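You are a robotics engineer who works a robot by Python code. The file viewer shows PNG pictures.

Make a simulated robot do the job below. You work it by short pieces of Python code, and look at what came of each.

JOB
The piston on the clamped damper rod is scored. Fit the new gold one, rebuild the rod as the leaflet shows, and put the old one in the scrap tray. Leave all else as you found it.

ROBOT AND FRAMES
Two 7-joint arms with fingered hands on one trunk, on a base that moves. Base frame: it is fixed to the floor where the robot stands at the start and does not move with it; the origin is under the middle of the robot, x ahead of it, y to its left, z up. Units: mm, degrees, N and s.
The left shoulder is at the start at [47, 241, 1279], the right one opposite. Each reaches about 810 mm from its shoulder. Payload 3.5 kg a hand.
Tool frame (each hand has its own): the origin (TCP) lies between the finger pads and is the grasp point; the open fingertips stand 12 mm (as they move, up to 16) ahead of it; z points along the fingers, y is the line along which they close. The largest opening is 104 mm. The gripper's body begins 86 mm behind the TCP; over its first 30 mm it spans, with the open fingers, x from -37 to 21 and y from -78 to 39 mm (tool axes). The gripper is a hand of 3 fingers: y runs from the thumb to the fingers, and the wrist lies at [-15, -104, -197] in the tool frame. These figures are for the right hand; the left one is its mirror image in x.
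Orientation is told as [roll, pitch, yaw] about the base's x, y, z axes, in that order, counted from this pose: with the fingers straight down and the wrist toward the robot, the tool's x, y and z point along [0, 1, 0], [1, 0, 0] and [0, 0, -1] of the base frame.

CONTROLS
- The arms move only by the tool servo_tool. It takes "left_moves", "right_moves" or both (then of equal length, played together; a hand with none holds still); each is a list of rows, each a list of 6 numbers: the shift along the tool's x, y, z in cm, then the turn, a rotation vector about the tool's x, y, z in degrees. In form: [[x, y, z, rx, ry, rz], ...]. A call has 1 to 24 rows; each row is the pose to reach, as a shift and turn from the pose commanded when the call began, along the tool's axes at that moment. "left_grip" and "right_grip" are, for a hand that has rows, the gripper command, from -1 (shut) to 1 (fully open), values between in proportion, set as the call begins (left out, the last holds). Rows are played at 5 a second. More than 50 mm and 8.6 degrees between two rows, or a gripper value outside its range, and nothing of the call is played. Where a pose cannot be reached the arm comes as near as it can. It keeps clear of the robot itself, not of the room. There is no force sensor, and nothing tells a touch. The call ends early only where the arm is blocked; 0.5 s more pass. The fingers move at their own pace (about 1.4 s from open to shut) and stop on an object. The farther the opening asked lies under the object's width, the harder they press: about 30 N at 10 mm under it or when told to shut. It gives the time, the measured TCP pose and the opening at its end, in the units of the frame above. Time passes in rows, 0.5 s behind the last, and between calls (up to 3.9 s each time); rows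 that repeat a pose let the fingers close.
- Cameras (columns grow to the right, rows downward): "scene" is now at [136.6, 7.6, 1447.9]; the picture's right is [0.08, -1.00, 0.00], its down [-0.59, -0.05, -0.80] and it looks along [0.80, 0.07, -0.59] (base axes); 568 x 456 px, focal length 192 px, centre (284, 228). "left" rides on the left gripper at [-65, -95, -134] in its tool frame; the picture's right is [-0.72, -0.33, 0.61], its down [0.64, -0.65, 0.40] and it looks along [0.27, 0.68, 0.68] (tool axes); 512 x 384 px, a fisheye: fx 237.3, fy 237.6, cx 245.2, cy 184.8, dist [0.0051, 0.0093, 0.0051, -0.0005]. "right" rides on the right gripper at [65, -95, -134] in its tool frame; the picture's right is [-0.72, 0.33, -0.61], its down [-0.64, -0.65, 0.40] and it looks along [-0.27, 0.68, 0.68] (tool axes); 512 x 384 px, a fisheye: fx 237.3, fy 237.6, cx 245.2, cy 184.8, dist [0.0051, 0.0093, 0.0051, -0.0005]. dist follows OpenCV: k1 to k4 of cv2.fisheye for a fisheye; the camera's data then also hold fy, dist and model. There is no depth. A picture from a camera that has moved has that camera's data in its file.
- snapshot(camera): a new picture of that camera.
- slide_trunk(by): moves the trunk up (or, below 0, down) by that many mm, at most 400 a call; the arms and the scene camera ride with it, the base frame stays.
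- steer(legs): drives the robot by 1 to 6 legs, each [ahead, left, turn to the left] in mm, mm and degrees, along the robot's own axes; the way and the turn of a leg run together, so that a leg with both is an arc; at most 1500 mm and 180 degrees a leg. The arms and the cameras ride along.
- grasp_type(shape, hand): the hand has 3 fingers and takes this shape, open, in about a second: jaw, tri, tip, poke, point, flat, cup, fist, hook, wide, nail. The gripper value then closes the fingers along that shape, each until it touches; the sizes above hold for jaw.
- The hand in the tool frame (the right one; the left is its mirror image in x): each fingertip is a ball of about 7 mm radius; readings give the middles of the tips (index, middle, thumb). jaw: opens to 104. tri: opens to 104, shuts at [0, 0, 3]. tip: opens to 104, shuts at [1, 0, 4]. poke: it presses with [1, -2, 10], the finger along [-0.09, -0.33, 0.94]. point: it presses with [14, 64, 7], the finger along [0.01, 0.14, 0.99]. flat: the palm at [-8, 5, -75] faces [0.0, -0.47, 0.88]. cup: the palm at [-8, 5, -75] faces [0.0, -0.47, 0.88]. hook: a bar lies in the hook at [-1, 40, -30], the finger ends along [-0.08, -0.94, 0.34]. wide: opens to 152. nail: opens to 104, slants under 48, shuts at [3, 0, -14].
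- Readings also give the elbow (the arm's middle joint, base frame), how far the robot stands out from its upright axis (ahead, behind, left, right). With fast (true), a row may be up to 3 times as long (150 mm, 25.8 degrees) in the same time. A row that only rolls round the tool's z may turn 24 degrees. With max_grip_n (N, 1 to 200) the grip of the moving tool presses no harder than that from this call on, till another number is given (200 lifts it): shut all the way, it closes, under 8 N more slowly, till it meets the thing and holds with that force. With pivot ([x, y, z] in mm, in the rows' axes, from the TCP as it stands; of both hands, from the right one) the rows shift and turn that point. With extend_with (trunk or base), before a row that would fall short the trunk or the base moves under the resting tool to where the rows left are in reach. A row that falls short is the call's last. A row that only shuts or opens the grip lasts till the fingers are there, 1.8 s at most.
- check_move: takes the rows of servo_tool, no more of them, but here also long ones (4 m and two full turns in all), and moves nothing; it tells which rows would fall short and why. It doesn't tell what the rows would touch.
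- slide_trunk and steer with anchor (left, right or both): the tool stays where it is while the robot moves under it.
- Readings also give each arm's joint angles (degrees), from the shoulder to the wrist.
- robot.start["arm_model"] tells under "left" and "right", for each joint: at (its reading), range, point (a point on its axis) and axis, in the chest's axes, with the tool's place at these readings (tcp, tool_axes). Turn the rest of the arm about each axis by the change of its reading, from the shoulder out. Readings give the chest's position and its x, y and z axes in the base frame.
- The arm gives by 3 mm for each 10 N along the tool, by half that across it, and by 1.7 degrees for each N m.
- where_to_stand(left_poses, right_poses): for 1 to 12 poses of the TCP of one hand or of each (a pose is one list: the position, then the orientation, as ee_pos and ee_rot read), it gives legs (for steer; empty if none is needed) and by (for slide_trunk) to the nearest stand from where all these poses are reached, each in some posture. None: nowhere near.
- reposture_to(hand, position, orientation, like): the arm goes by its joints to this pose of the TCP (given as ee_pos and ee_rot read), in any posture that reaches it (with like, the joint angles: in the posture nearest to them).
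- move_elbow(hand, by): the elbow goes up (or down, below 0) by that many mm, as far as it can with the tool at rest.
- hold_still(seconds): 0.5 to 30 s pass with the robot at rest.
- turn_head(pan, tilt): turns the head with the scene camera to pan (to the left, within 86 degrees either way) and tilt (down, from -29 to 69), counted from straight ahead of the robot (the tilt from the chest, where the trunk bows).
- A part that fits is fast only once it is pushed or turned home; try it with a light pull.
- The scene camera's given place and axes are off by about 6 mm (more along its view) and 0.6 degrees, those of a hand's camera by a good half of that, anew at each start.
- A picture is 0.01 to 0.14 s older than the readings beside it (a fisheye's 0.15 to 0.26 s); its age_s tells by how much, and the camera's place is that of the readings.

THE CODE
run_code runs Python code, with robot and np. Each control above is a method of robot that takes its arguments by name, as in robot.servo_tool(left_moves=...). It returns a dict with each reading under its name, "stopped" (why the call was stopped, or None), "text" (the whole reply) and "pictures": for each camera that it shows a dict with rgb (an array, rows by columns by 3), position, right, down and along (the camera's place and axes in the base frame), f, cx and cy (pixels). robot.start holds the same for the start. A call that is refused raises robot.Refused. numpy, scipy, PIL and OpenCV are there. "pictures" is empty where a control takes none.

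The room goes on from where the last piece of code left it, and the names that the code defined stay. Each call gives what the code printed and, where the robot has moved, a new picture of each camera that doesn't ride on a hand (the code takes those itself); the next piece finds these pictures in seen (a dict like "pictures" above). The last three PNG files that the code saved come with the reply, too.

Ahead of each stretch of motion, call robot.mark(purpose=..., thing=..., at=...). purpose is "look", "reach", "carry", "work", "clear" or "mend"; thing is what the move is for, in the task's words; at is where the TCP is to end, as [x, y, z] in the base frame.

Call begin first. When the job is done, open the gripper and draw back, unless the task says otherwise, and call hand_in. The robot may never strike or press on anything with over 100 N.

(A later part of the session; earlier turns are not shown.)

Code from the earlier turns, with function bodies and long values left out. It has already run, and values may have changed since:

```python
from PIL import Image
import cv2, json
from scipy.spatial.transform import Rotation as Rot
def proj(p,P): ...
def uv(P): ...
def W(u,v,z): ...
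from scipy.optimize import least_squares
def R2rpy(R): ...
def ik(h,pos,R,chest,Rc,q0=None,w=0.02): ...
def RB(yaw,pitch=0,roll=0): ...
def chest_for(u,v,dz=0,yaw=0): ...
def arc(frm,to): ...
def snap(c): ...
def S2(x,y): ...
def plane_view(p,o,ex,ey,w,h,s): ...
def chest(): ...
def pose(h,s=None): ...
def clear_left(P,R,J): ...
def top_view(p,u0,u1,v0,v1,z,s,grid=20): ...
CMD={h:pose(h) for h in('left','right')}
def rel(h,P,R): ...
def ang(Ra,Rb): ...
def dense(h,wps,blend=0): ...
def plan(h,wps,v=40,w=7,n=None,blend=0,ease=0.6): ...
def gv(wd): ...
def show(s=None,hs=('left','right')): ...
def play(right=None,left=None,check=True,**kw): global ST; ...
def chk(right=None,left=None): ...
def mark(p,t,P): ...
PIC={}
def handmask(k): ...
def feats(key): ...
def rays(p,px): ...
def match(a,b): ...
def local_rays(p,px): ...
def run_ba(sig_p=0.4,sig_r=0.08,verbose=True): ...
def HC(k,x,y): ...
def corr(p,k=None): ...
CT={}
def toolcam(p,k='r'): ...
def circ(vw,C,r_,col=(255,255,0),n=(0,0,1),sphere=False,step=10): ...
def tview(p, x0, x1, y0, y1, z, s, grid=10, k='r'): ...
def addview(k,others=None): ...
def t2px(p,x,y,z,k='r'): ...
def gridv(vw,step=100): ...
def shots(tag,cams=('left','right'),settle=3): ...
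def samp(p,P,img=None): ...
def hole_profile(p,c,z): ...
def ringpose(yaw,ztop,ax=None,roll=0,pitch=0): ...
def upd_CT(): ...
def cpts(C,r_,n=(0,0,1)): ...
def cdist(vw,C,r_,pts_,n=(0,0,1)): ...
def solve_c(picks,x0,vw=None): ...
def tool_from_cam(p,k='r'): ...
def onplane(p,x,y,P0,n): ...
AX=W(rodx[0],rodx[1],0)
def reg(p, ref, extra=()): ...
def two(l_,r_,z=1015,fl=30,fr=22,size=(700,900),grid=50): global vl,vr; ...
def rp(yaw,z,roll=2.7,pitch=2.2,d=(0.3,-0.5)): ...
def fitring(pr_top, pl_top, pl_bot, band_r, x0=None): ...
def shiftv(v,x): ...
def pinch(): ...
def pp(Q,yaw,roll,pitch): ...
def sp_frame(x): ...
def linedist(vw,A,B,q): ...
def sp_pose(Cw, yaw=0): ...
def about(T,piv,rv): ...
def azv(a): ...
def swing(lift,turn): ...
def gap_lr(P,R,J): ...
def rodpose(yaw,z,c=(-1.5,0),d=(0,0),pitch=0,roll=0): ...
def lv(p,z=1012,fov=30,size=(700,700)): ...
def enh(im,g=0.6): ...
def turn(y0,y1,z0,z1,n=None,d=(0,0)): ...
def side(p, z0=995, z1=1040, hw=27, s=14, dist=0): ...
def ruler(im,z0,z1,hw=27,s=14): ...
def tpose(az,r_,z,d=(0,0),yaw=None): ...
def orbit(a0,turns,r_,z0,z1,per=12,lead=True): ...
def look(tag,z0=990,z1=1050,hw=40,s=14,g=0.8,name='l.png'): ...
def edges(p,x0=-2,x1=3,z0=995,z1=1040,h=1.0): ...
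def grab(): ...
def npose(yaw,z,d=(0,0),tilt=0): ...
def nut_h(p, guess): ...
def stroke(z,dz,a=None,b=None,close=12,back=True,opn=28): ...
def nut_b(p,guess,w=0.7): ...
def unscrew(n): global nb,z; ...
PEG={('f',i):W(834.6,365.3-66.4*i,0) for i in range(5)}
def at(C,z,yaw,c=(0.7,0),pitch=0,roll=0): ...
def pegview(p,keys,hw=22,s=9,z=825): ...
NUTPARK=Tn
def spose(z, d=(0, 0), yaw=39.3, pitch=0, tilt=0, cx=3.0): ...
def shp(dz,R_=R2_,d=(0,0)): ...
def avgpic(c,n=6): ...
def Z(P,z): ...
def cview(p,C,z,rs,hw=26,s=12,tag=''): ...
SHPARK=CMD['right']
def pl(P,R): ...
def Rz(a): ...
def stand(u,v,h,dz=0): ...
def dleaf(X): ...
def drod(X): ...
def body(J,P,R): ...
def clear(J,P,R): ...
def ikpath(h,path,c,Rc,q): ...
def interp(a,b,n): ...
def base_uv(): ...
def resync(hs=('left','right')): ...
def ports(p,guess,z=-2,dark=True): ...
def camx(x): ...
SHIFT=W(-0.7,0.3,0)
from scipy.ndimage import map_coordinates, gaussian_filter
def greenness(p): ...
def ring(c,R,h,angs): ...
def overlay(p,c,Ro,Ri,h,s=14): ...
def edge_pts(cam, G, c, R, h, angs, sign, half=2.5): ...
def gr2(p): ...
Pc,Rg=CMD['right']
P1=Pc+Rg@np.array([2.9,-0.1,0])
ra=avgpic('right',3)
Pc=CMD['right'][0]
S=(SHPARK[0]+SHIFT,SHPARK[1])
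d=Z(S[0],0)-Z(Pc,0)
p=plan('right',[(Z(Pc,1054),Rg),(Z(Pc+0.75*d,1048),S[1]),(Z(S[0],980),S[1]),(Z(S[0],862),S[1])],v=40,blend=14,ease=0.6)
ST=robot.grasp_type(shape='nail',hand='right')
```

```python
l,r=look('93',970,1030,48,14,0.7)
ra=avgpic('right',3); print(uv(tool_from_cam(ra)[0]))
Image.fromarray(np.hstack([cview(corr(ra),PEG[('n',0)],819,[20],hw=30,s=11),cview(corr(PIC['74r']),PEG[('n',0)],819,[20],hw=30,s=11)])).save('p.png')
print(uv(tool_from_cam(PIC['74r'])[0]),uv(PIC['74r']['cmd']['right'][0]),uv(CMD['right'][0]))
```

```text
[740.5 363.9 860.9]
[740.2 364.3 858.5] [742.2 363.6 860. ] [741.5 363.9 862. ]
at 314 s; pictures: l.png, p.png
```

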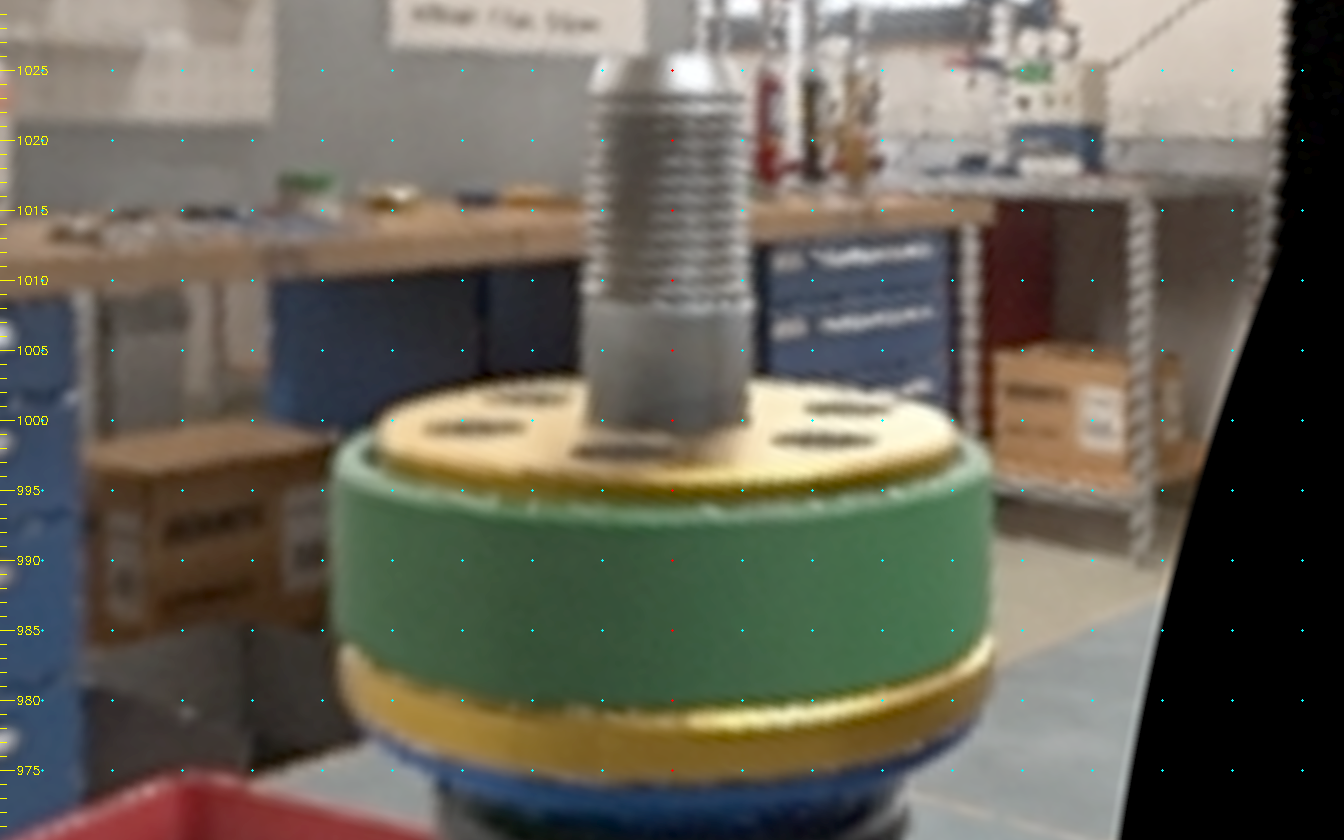

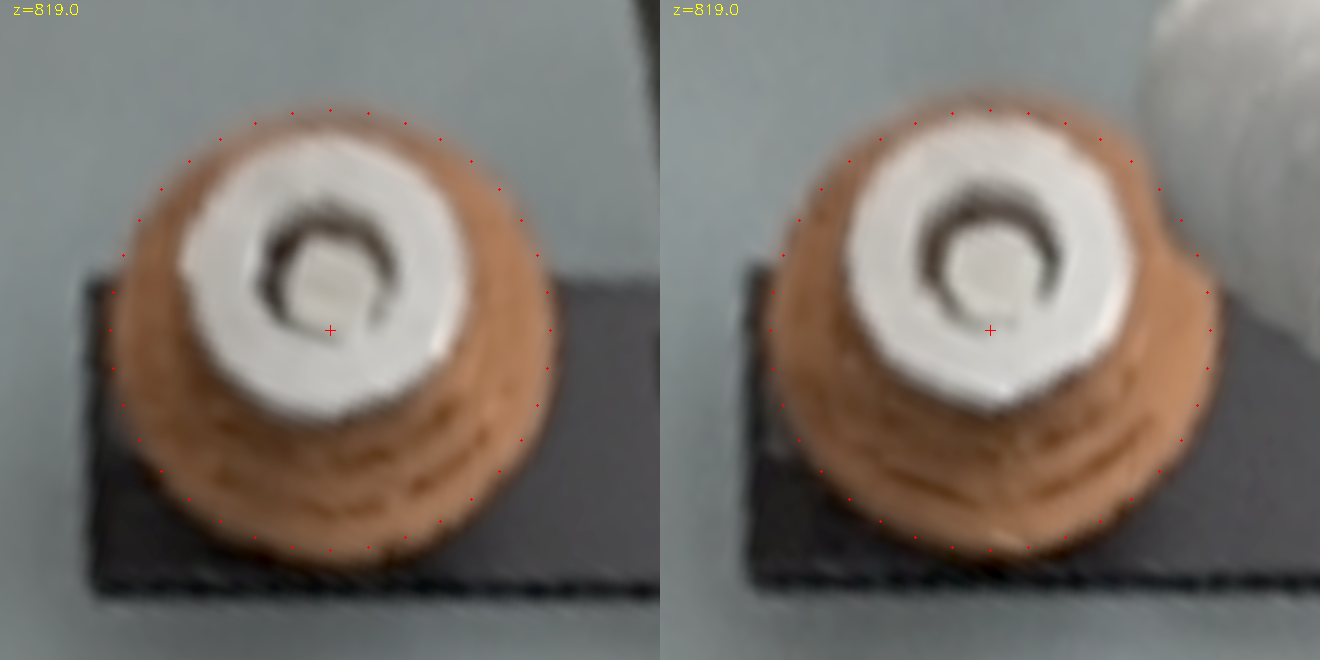

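```python
S=(Z(SHPARK[0]+W(-0.5,0.2,0),812.4),SHPARK[1])
mark('reach','copper shims and washer',S[0])
play(right=[(Z(S[0],z),S[1]) for z in(860,855,848,839,829,820,814.5,812.7,812.4)],right_grip=gv(41),max_grip_n=8)
show(hs=['right']); print(ST['right_fingertips'])
```

```text
right uvz [742.9 364.2 811.7] rpy [-0.3 -1.2 39.2] err [ 1.2  0.4 -0.7] 0.3deg w 41.2 q [43, 43, -82, 107, 20, -43, 42]
t 316.3 stopped None chest [ 374.   473.6 1283. ]
[[1.1, 26.7, -13.8], [-8.8, -4.4, -46.5], [2.1, -29.3, -15.3]]
at 316 s; pictures: scene
```

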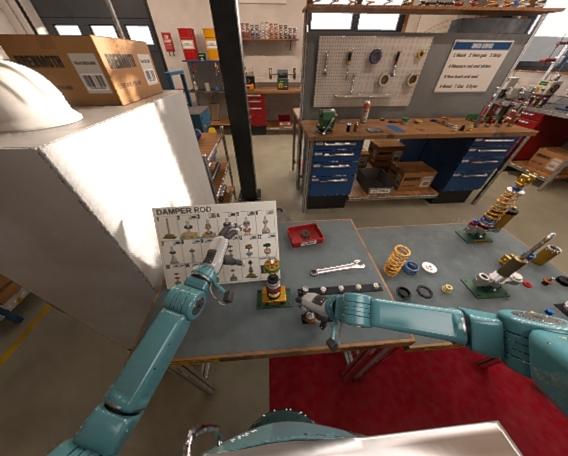

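```python
ra=avgpic('right',6); PIC['94r']=ra
Image.fromarray(np.hstack([enh(tview(x,-28,30,-40,30,-7.5,12,5),0.7) for x in (PIC['shpark'],ra)])).save('r.png')
# motion of the bench between the two views, in the tool frame
def benchshift(p0,p1,z0):
    c0=toolcam(p0,'r'); c1=toolcam(p1,'r')
    g0=cv2.cvtColor(p0['rgb'],cv2.COLOR_RGB2GRAY); g1=cv2.cvtColor(p1['rgb'],cv2.COLOR_RGB2GRAY)
    P0,R0=z0; cw=dict(p0); M=R0@CT['r'][1]; cw.update(position=P0+R0@CT['r'][0],right=M[:,0],down=M[:,1],along=M[:,2])
    pts=[Z(PEG[k],820) for k in PEG if k not in(('n',0),('f',0),('f',1))]+[W(770,540,806),W(770,420,806),W(790,440,850),W(790,515,850),Z(AX,870),Z(AX,900),W(724,390,804),W(930,520,870),W(960,600,925),W(920,640,850),W(940,760,890)]
    X=[];Y=[]
    for P in pts:
        a=np.ravel(proj(cw,P))
        if not(12<a[0]<500 and 8<a[1]<376): continue
        b,st_,_=cv2.calcOpticalFlowPyrLK(g0,g1,a.astype(np.float32).reshape(1,1,2),None,winSize=(15,15),maxLevel=1)
        if st_[0,0]: X.append(P); Y.append(b.ravel())
    X=np.array(X);Y=np.array(Y)
    def cam(x):
        Rn=Rot.from_rotvec(x[3:],degrees=True).as_matrix()@R0; q=dict(cw); M=Rn@CT['r'][1]; q.update(position=P0+x[:3]+Rn@CT['r'][0],right=M[:,0],down=M[:,1],along=M[:,2]); return q
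    s_=least_squares(lambda x:(proj(cam(x),X)-Y).ravel(),np.zeros(6),loss='cauchy',f_scale=0.2)
    print('TCP shift',np.round(uv(s_.x[:3]),2).tolist(),'rot',s_.x[3:].round(2).tolist(),'res',np.linalg.norm(proj(cam(s_.x),X)-Y,axis=1).round(2).tolist())
    return s_.x
x=benchshift(PIC['shpark'],ra,SHPARK)
```

```text
TCP shift [1.14, 1.51, -1.03] rot [-0.07, 0.02, 0.19] res [0.06, 0.09, 0.01, 1.97, 0.57, 0.2, 0.85, 0.27, 0.46, 0.38, 0.62, 0.77, 0.09]
at 316 s; pictures: r.png
```

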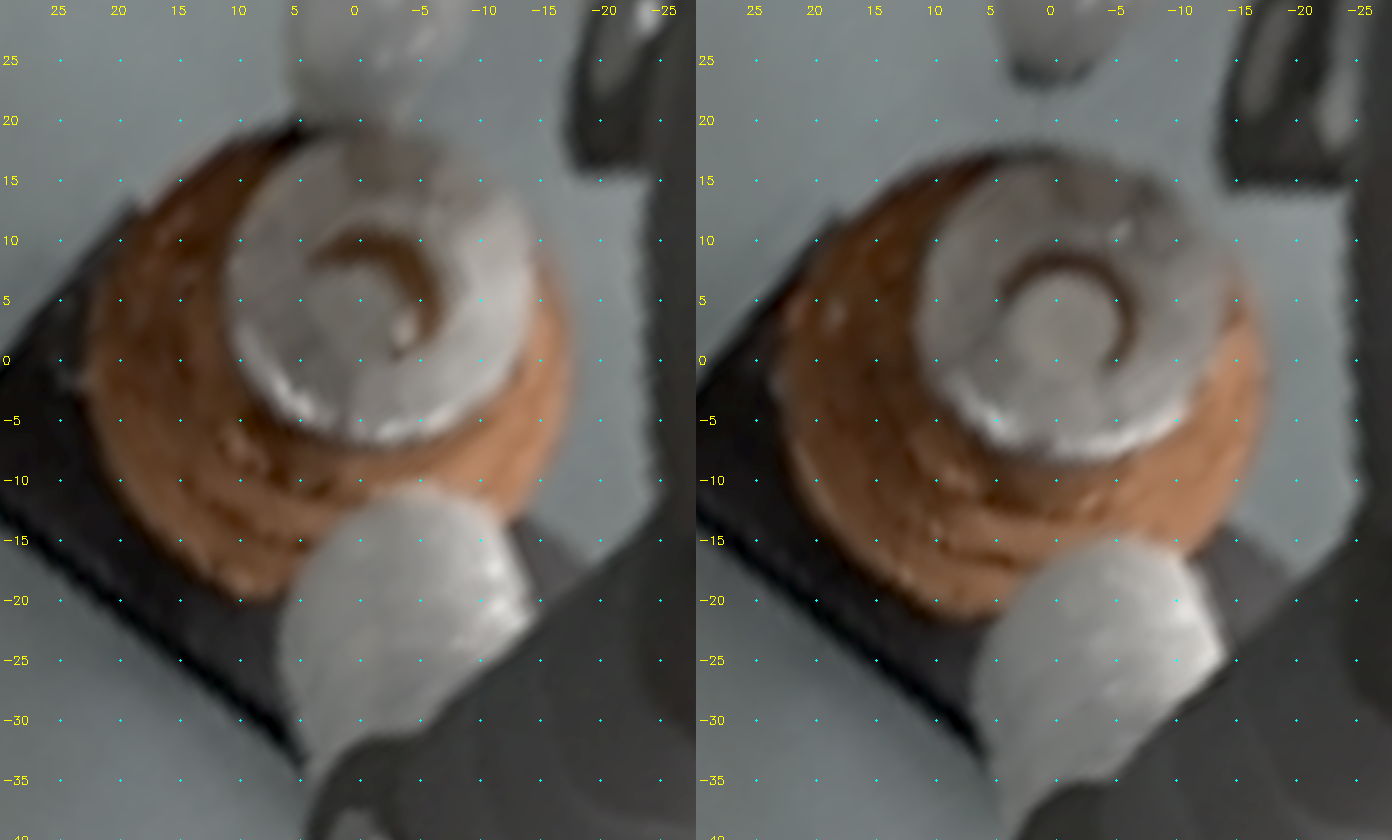

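```python
def redness(p):
    a=p['rgb'].astype(float); return a[...,0]-a[...,2]*1.05
def shimfit(p,c0=(2.5,-0.5),ztop=-8.6,show_=False):
    cam=toolcam(p,'r'); G=redness(p); c=np.array([c0[0],c0[1],ztop]); Rr=20.0
    sets=[(1.7,list(range(-68,10,3))),(0,list(range(168,212,3)))]
    for it in range(3):
        E=[]
        for h,angs in sets:
            for a in angs:
                x=ring([*c,0,0],Rr,h,[a])[0]; x2=ring([*c,0,0],Rr+1,h,[a])[0]; pa=proj(cam,x); n=proj(cam,x2)-pa
                s=np.arange(-2.5,2.51,0.05); g=map_coordinates(G,[pa[1]+s*n[1],pa[0]+s*n[0]],order=1)
                hi,lo=np.median(g[10:30]),np.median(g[-15:])
                if hi-lo<12: continue
                k=len(g)-1-np.argmax(g[::-1]>(hi+lo)/2); E.append((h,a,pa+s[k]*n,n/np.linalg.norm(n)))
        f=lambda x:np.array([(proj(cam,ring([*x,0,0],Rr,h,[a])[0])-q)@n for h,a,q,n in E])
        s_=least_squares(f,c,loss='soft_l1',f_scale=0.2); c=s_.x
    return c.round(2).tolist(),len(E),round(float(s_.fun.std()),2)
for k in ('66r','67r','70r','71r','72r','73r','shpark','94r'): print(k,shimfit(PIC[k]))
for i in range(3): print('now',shimfit(avgpic('right',3)))
```

```text
66r ([2.33, 0.4, -8.77], 41, 0.14)
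67r ([1.73, 1.39, -7.77], 41, 0.18)
70r ([1.16, 1.28, -5.97], 41, 0.15)
71r ([1.42, 1.22, -5.82], 41, 0.18)
72r ([2.71, 0.67, -7.77], 41, 0.15)
73r ([1.76, 1.06, -6.54], 41, 0.14)
shpark ([1.92, 0.89, -6.81], 41, 0.14)
94r ([2.13, -0.41, -6.8], 41, 0.16)
now ([2.22, -0.51, -6.99], 41, 0.16)
now ([2.17, -0.43, -6.85], 41, 0.18)
now ([2.12, -0.4, -6.77], 41, 0.16)
at 316 s; pictures: none, as the robot has not moved
```

```python
Pc,Rs0=CMD['right']; G=(Pc+Rs0@np.array([0.2,-1.1,0])-[0,0,0.8],Rs0)
mark('reach','copper shims and washer',G[0])
play(right=[G]*3,right_grip=gv(26),max_grip_n=5)
show(hs=['right']); print(ST['right_fingertips'])
```

```text
right uvz [740.3 364.8 812.3] rpy [-0.3 -1.2 39.2] err [-0.4  1.5  0.7] 0.3deg w 33.1 q [43, 43, -82, 107, 20, -43, 42]
t 317.4 stopped None chest [ 373.9  473.6 1283. ]
[[2.3, 23.1, -14.0], [-9.1, -3.7, -49.9], [1.9, -25.5, -14.8]]
at 317 s; pictures: scene
```

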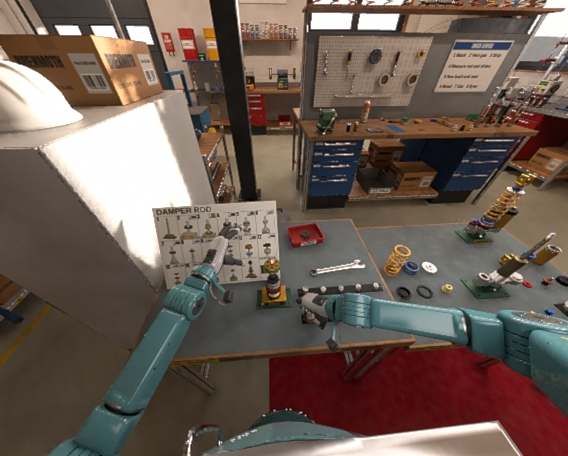

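```python
ra=avgpic('right',6); PIC['95r']=ra
Image.fromarray(np.hstack([enh(tview(x,-28,30,-40,30,-7.5,12,5),0.7) for x in (PIC['shpark'],ra)])).save('r.png')
print(shimfit(ra)); x=benchshift(PIC['shpark'],ra,SHPARK)
```

```text
([1.44, -0.11, -7.95], 41, 0.1)
TCP shift [-0.37, 1.15, -1.57] rot [0.14, 0.57, 0.34] res [0.17, 0.12, 1.12, 2.6, 2.22, 0.33, 5.9, 0.68, 0.06, 0.17, 0.17, 0.18, 1.22]
at 317 s; pictures: r.png
```

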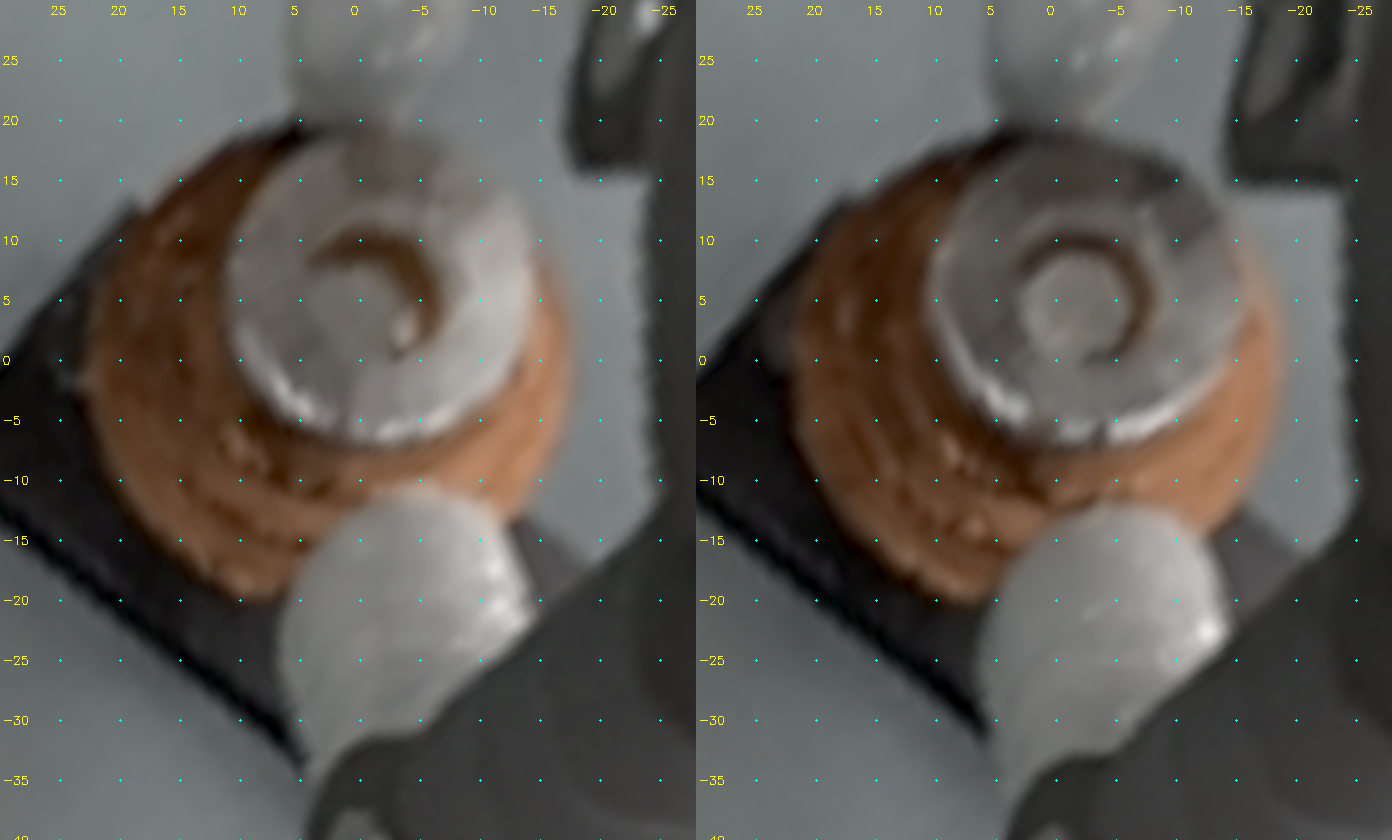

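```python
Pc,Rs0=CMD['right']
mark('carry','copper shims and washer',Pc+[0,0,5])
play(right=[(Pc+[0,0,z],Rs0) for z in(0.3,1,2,3.5,4.7,5,5)])
show(hs=['right']); print(ST['right_fingertips'])
```

```text
right uvz [741.6 363.8 816.5] rpy [-0.3 -1.2 39.2] err [ 0.9  0.5 -0.1] 0.3deg w 32.8 q [43, 44, -82, 108, 20, -44, 42]
t 318.9 stopped None chest [ 374.   473.6 1283. ]
[[2.5, 22.9, -13.0], [-7.6, -4.1, -56.7], [2.0, -24.9, -14.3]]
at 319 s; pictures: scene
```

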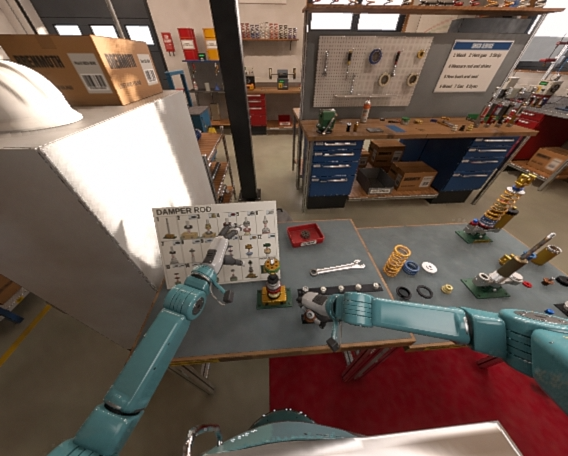

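```python
ra=avgpic('right',6); PIC['96r']=ra
Image.fromarray(np.hstack([enh(tview(x,-28,30,-40,30,-7.5,12,5),0.7) for x in (PIC['shpark'],ra)])).save('r.png')
print(shimfit(ra))
```

```text
([1.49, 1.34, -7.55], 41, 0.21)
at 319 s; pictures: r.png
```

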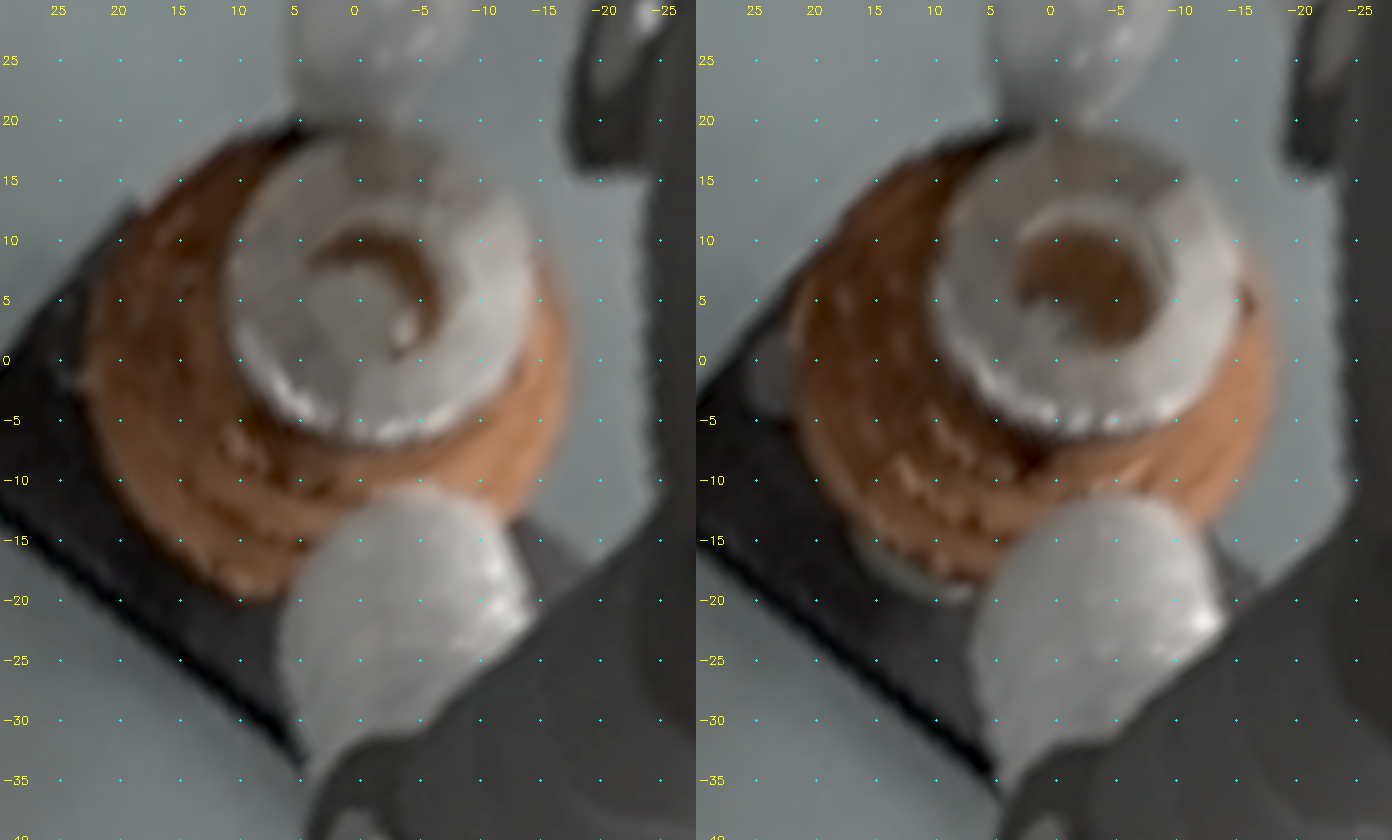

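```python
Pc,Rs0=CMD['right']; Pt=W(821.0,477.6,0); d=Pt-Z(Pc,0)
mark('carry','copper shims and washer',Z(Pt,994))
p=[(Z(Pc,z),Rs0) for z in(818.5,822)]
CMDs=CMD['right']; CMD['right']=p[-1]
p+=plan('right',[(Z(Pc,960),Rs0),(Z(Pc+0.3*d,1036),Rs0),(Z(Pc+0.85*d,1040),Rs0),(Z(Pt,1034),Rs0),(Z(Pt,1025),Rs0)],n=21,blend=22,ease=0.9); CMD['right']=CMDs
p+=[p[-1]]
print(np.array([uv(x[0]) for x in p]))
play(right=p); show(hs=['right']); print(ST['right_fingertips'])
```

```text
[[ 740.7  363.3  818.5]
 [ 740.7  363.3  822. ]
 [ 740.7  363.3  825.5]
 [ 740.7  363.3  833. ]
 [ 740.7  363.3  843. ]
 [ 740.7  363.3  856. ]
 [ 740.7  363.3  872. ]
 [ 740.7  363.3  889.5]
 [ 740.7  363.3  909. ]
 [ 740.7  363.3  929.5]
 [ 741.3  364.1  951.2]
 [ 744.9  369.3  972.7]
 [ 751.   378.   992.5]
 [ 757.1  386.7 1011.8]
 [ 764.6  397.3 1029.1]
 [ 775.5  412.9 1036.8]
 [ 786.4  428.4 1038. ]
 [ 796.5  442.8 1038.9]
 [ 805.7  455.9 1038.7]
 [ 812.9  466.1 1036.4]
 [ 818.6  474.2 1033.4]
 [ 821.   477.6 1028. ]
 [ 821.   477.6 1025. ]
 [ 821.   477.6 1025. ]]
right uvz [ 823.9  478.6 1026.2] rpy [-0.3 -1.2 39.2] err [2.9 1.  1.2] 0.3deg w 32.5 q [71, 24, -74, 106, 47, -71, 40]
t 323.8 stopped None chest [ 374.   473.7 1283.4]
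[[2.5, 22.9, -13.0], [-7.6, -4.1, -56.7], [2.0, -24.9, -14.3]]
at 324 s; pictures: scene
```

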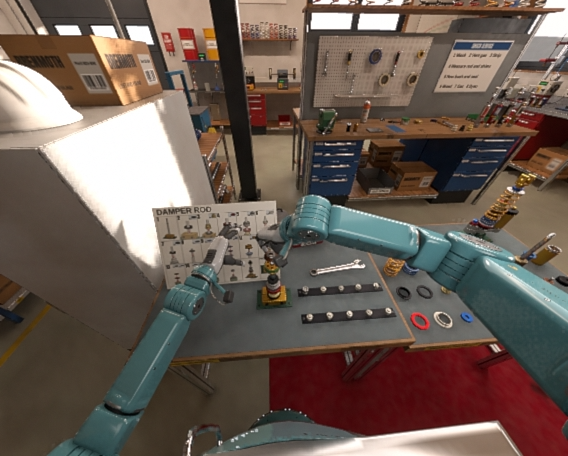

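```python
l,r=look('97',1012,1046,34,20,0.7)
ra=avgpic('right',6); PIC['97ra']=ra
Image.fromarray(np.hstack([enh(tview(x,-25,38,-45,25,-7.5,11,5),0.7) for x in (PIC['71r'],ra)])).save('r.png'); print(shimfit(ra))
```

```text
([-1.58, 5.0, -1.58], 31, 0.27)
at 324 s; pictures: l.png, r.png
```

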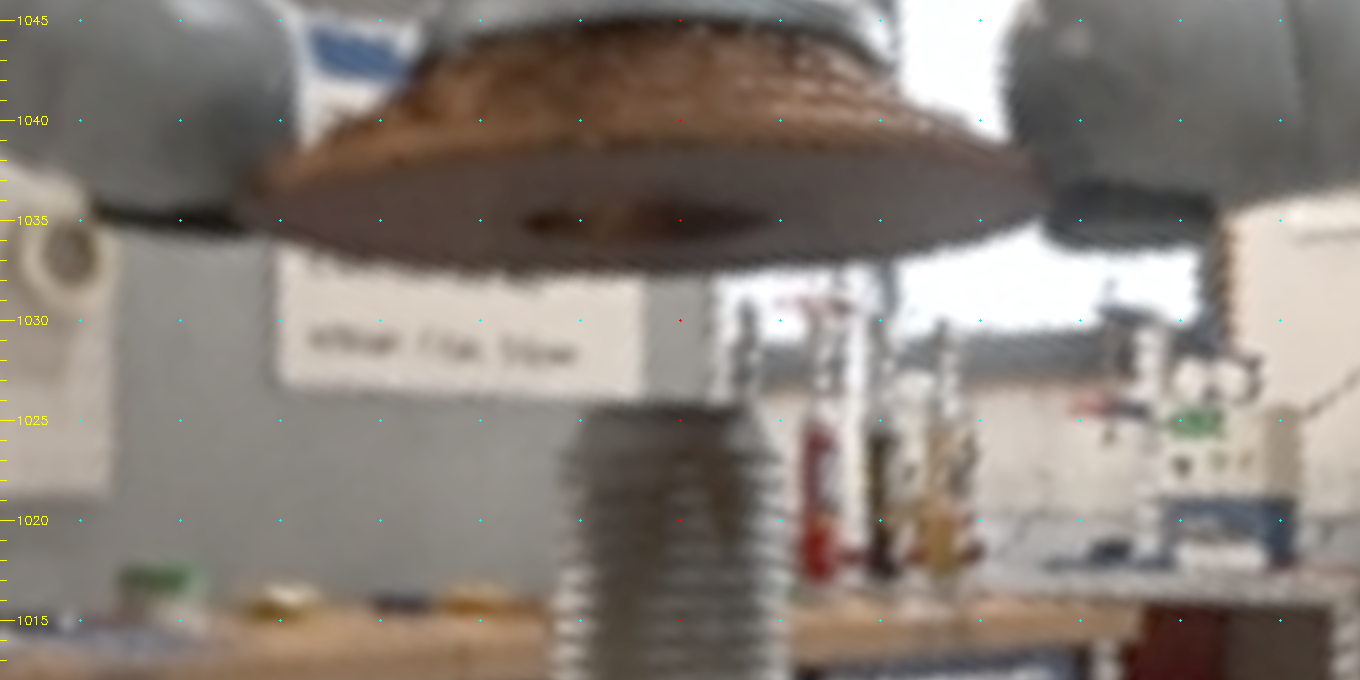

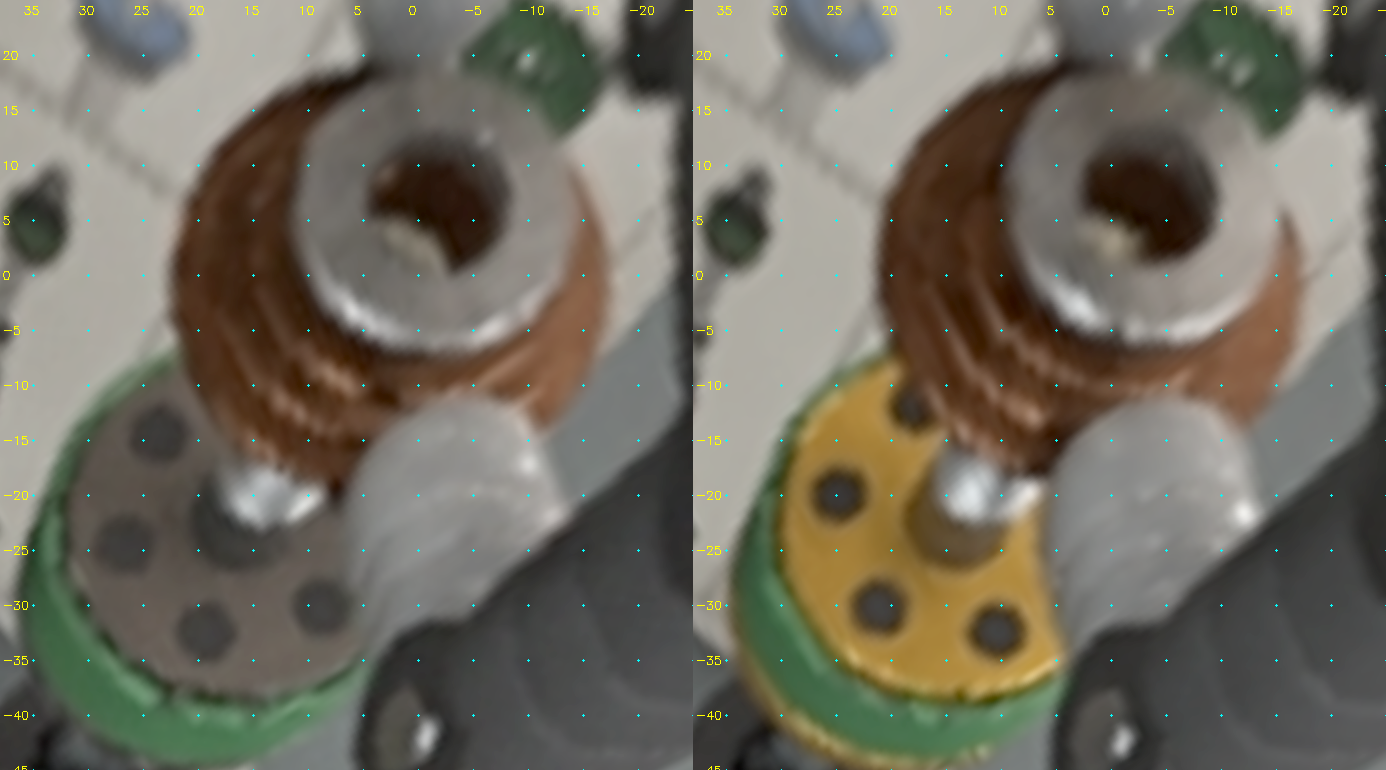

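```python
Pc,Rs0=CMD['right']; P1=Pc+RB(39.3)@np.array([-1.4,-1.1,0])
mark('carry','copper shims and washer',Z(P1,992))
play(right=[(Z(P1,z),Rs0) for z in(1024,1022,1019.5,1017,1014.5,1012.5,1011.3,1011)])
show(hs=['right']); print(ST['right_fingertips'])
```

```text
right uvz [ 822.8  476.  1012.2] rpy [-0.3 -1.3 39.1] err [1.7 0.1 1.2] 0.4deg w 32.6 q [69, 25, -74, 106, 45, -70, 40]
t 325.6 stopped None chest [ 374.2  473.7 1283.4]
[[2.6, 23.8, -14.0], [-7.6, -4.1, -56.7], [2.0, -24.9, -14.3]]
at 326 s; pictures: scene
```

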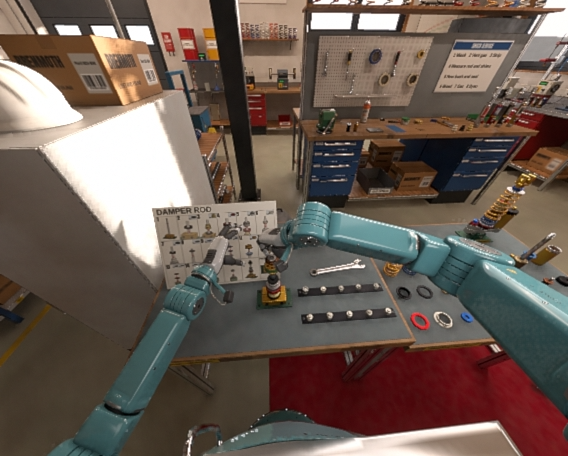

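```python
l,r=look('98',1005,1039,34,20,0.7)
Image.fromarray(enh(tview(r,-25,38,-45,25,-7.5,11,5),0.7)).save('r.png')
```

```text
at 326 s; pictures: l.png, r.png
```

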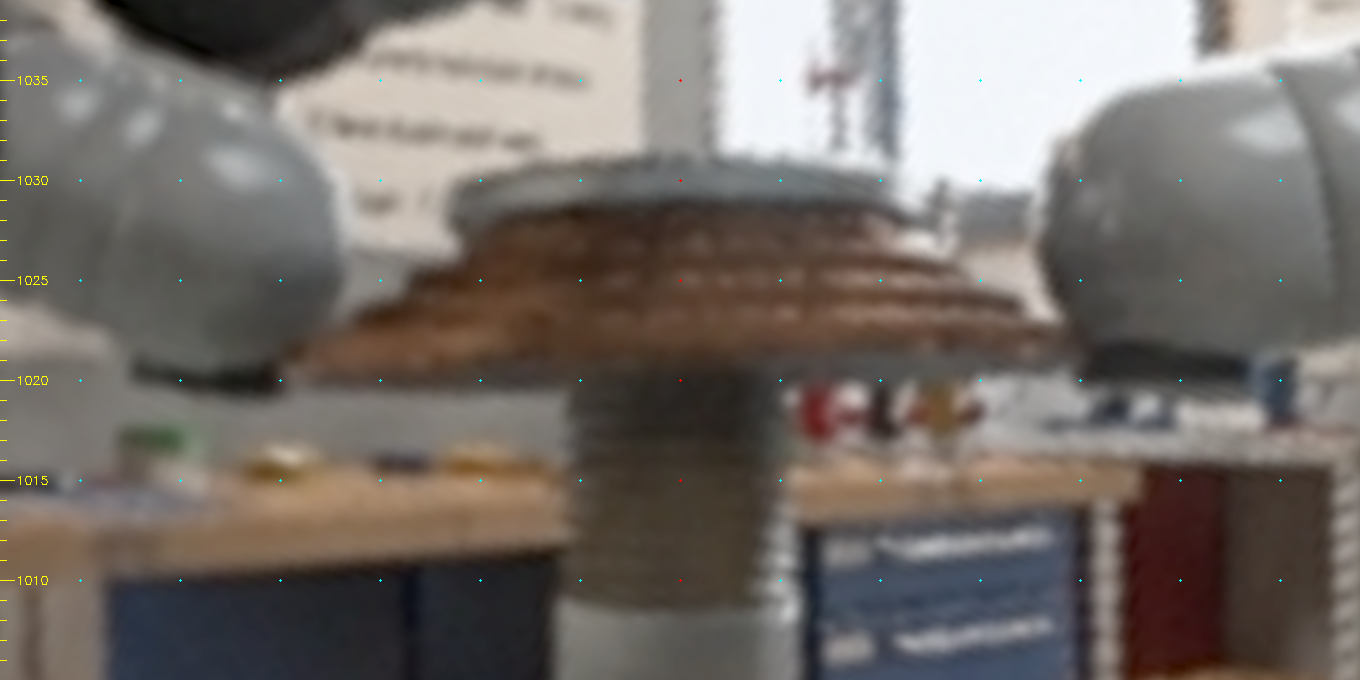

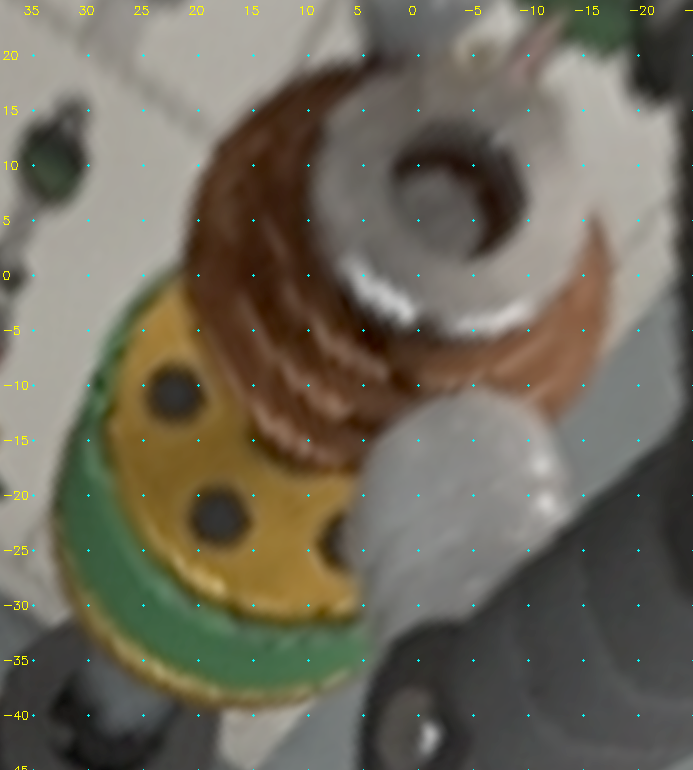

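```python
play(right=[(Z(P1,z),Rs0) for z in(1009.5,1007,1004,1001,998,995,993,991.8,991.5)])
show(hs=['right']); print(ST['right_fingertips'])
```

```text
right uvz [823.2 476.1 994.4] rpy [-0.2 -1.4 39.3] err [2.2 0.3 2.9] 0.3deg w 32.1 q [68, 25, -76, 105, 44, -67, 40]
t 327.6 stopped None chest [ 374.2  473.9 1282.8]
[[1.6, 22.8, -14.3], [-7.6, -4.1, -56.7], [2.2, -24.3, -14.9]]
at 328 s; pictures: scene
```

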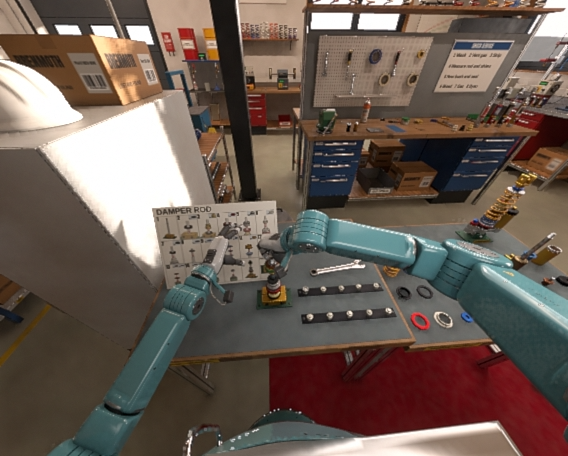

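```python
l,r=look('99',992,1028,34,20,0.7)
Image.fromarray(enh(tview(r,-25,38,-45,25,-7.5,11,5),0.7)).save('r.png')
```

```text
at 328 s; pictures: l.png, r.png
```

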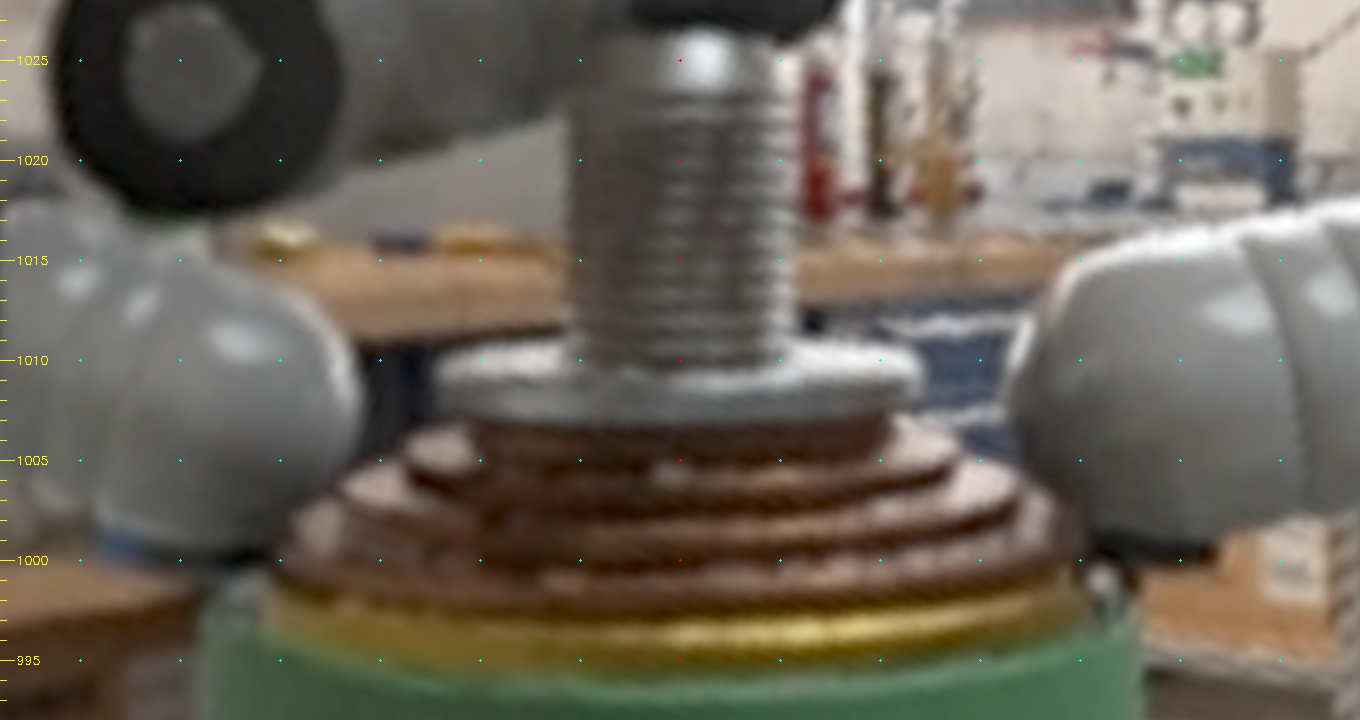

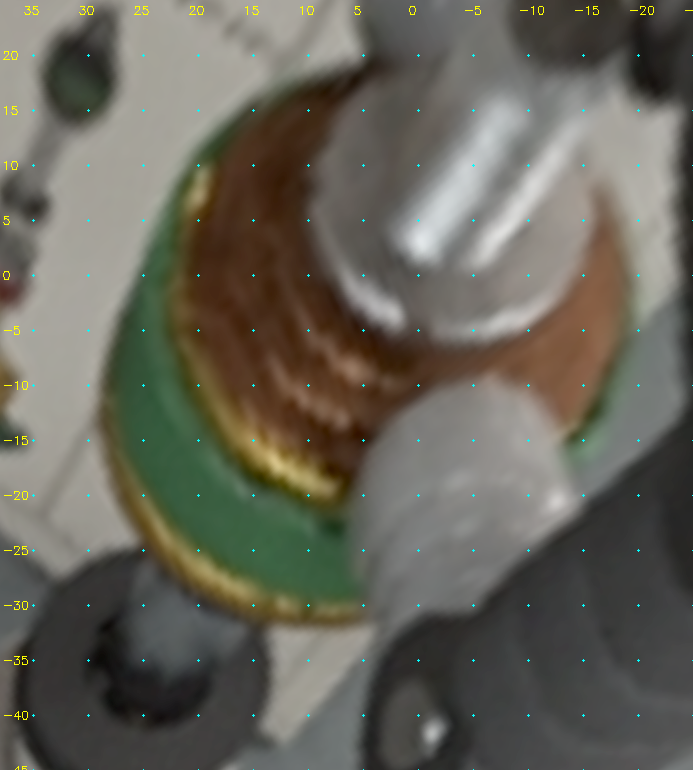

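```python
Pc,Rs0=CMD['right']; P2=Pc+RB(39.3)@np.array([-1.3,0,0])
mark('clear','copper shims and washer',Z(P2,1035))
play(right=[(Pc,Rs0),(Z(P2,992),Rs0)]+[(Z(P2,z),Rs0) for z in(994,1002,1016)],right_grip=gv(42),max_grip_n=12)
N=(NUTPARK[0]+SHIFT,NUTPARK[1]); d=Z(N[0],0)-Z(P2,0); print(uv(N[0]),R2rpy(N[1])+[0,0,30.2])
mark('reach','nut',Z(N[0],827.5))
p=plan('right',[(Z(P2,1045),Rs0),(Z(P2+0.8*d,1038),RB(22)),(Z(N[0],980),N[1]),(Z(N[0],868),N[1])],v=40,blend=14,ease=0.6)
print(np.array([uv(x[0]) for x in p]))
play(right=p); show(hs=['right'])
ST=robot.grasp_type(shape='tip',hand='right')
play(right=[(Z(N[0],z),N[1]) for z in(867,864,859,852,844,836,830.5,828,827.6)],right_grip=gv(30))
show(hs=['right']); print(ST['right_gripper_width'],ST['right_fingertips'])
```

```text
[833.6 366.  828.5] [ 0.  0. 16.]
[[ 821.9  474.7 1032.9]
 [ 823.4  460.4 1043.8]
 [ 826.5  432.  1041.6]
 [ 829.9  400.7 1039. ]
 [ 832.2  378.9 1014.4]
 [ 833.5  367.   977.9]
 [ 833.6  366.   942. ]
 [ 833.6  366.   910. ]
 [ 833.6  366.   884.5]
 [ 833.6  366.   868. ]]
right uvz [835.4 365.8 867.1] rpy [-0.  -0.2 16.1] err [ 1.8 -0.3 -0.9] 0.2deg w 43.6 q [53, 35, -79, 101, 24, -61, 59]
t 332.0 stopped None chest [ 374.3  473.9 1282.6]
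right uvz [834.2 365.5 828.9] rpy [ 0.  -0.2 15.9] err [ 0.5 -0.5  1.3] 0.2deg w 30.6 q [50, 32, -79, 94, 20, -56, 59]
t 335.3 stopped None chest [ 374.3  473.8 1282.6]
30.6 [[0.6, 22.4, 3.9], [-9.2, -3.3, -47.5], [-0.1, -22.7, 2.5]]
at 335 s; pictures: scene
```

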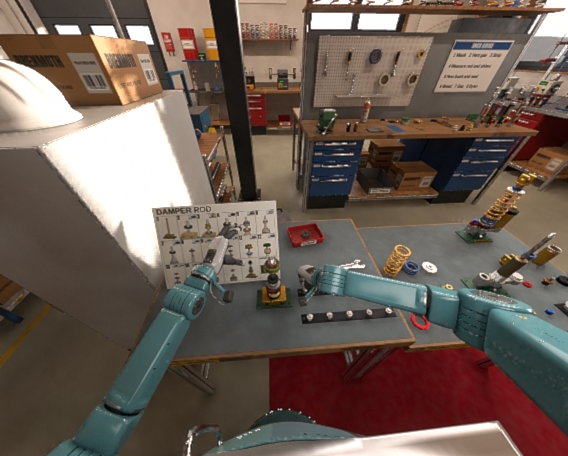

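```python
l,r=look('100',985,1030,34,20,0.7)
ra=avgpic('right',4)
Image.fromarray(np.hstack([enh(tview(x,-22,25,-30,25,-1,13,5),0.7) for x in (PIC['59r'],ra)])).save('r.png'); print(uv(PIC['59r']['cmd']['right'][0]),PIC['59r']['st']['right_gripper_width'])
```

```text
[834.3 365.7 828.5] 19.4
at 335 s; pictures: l.png, r.png
```

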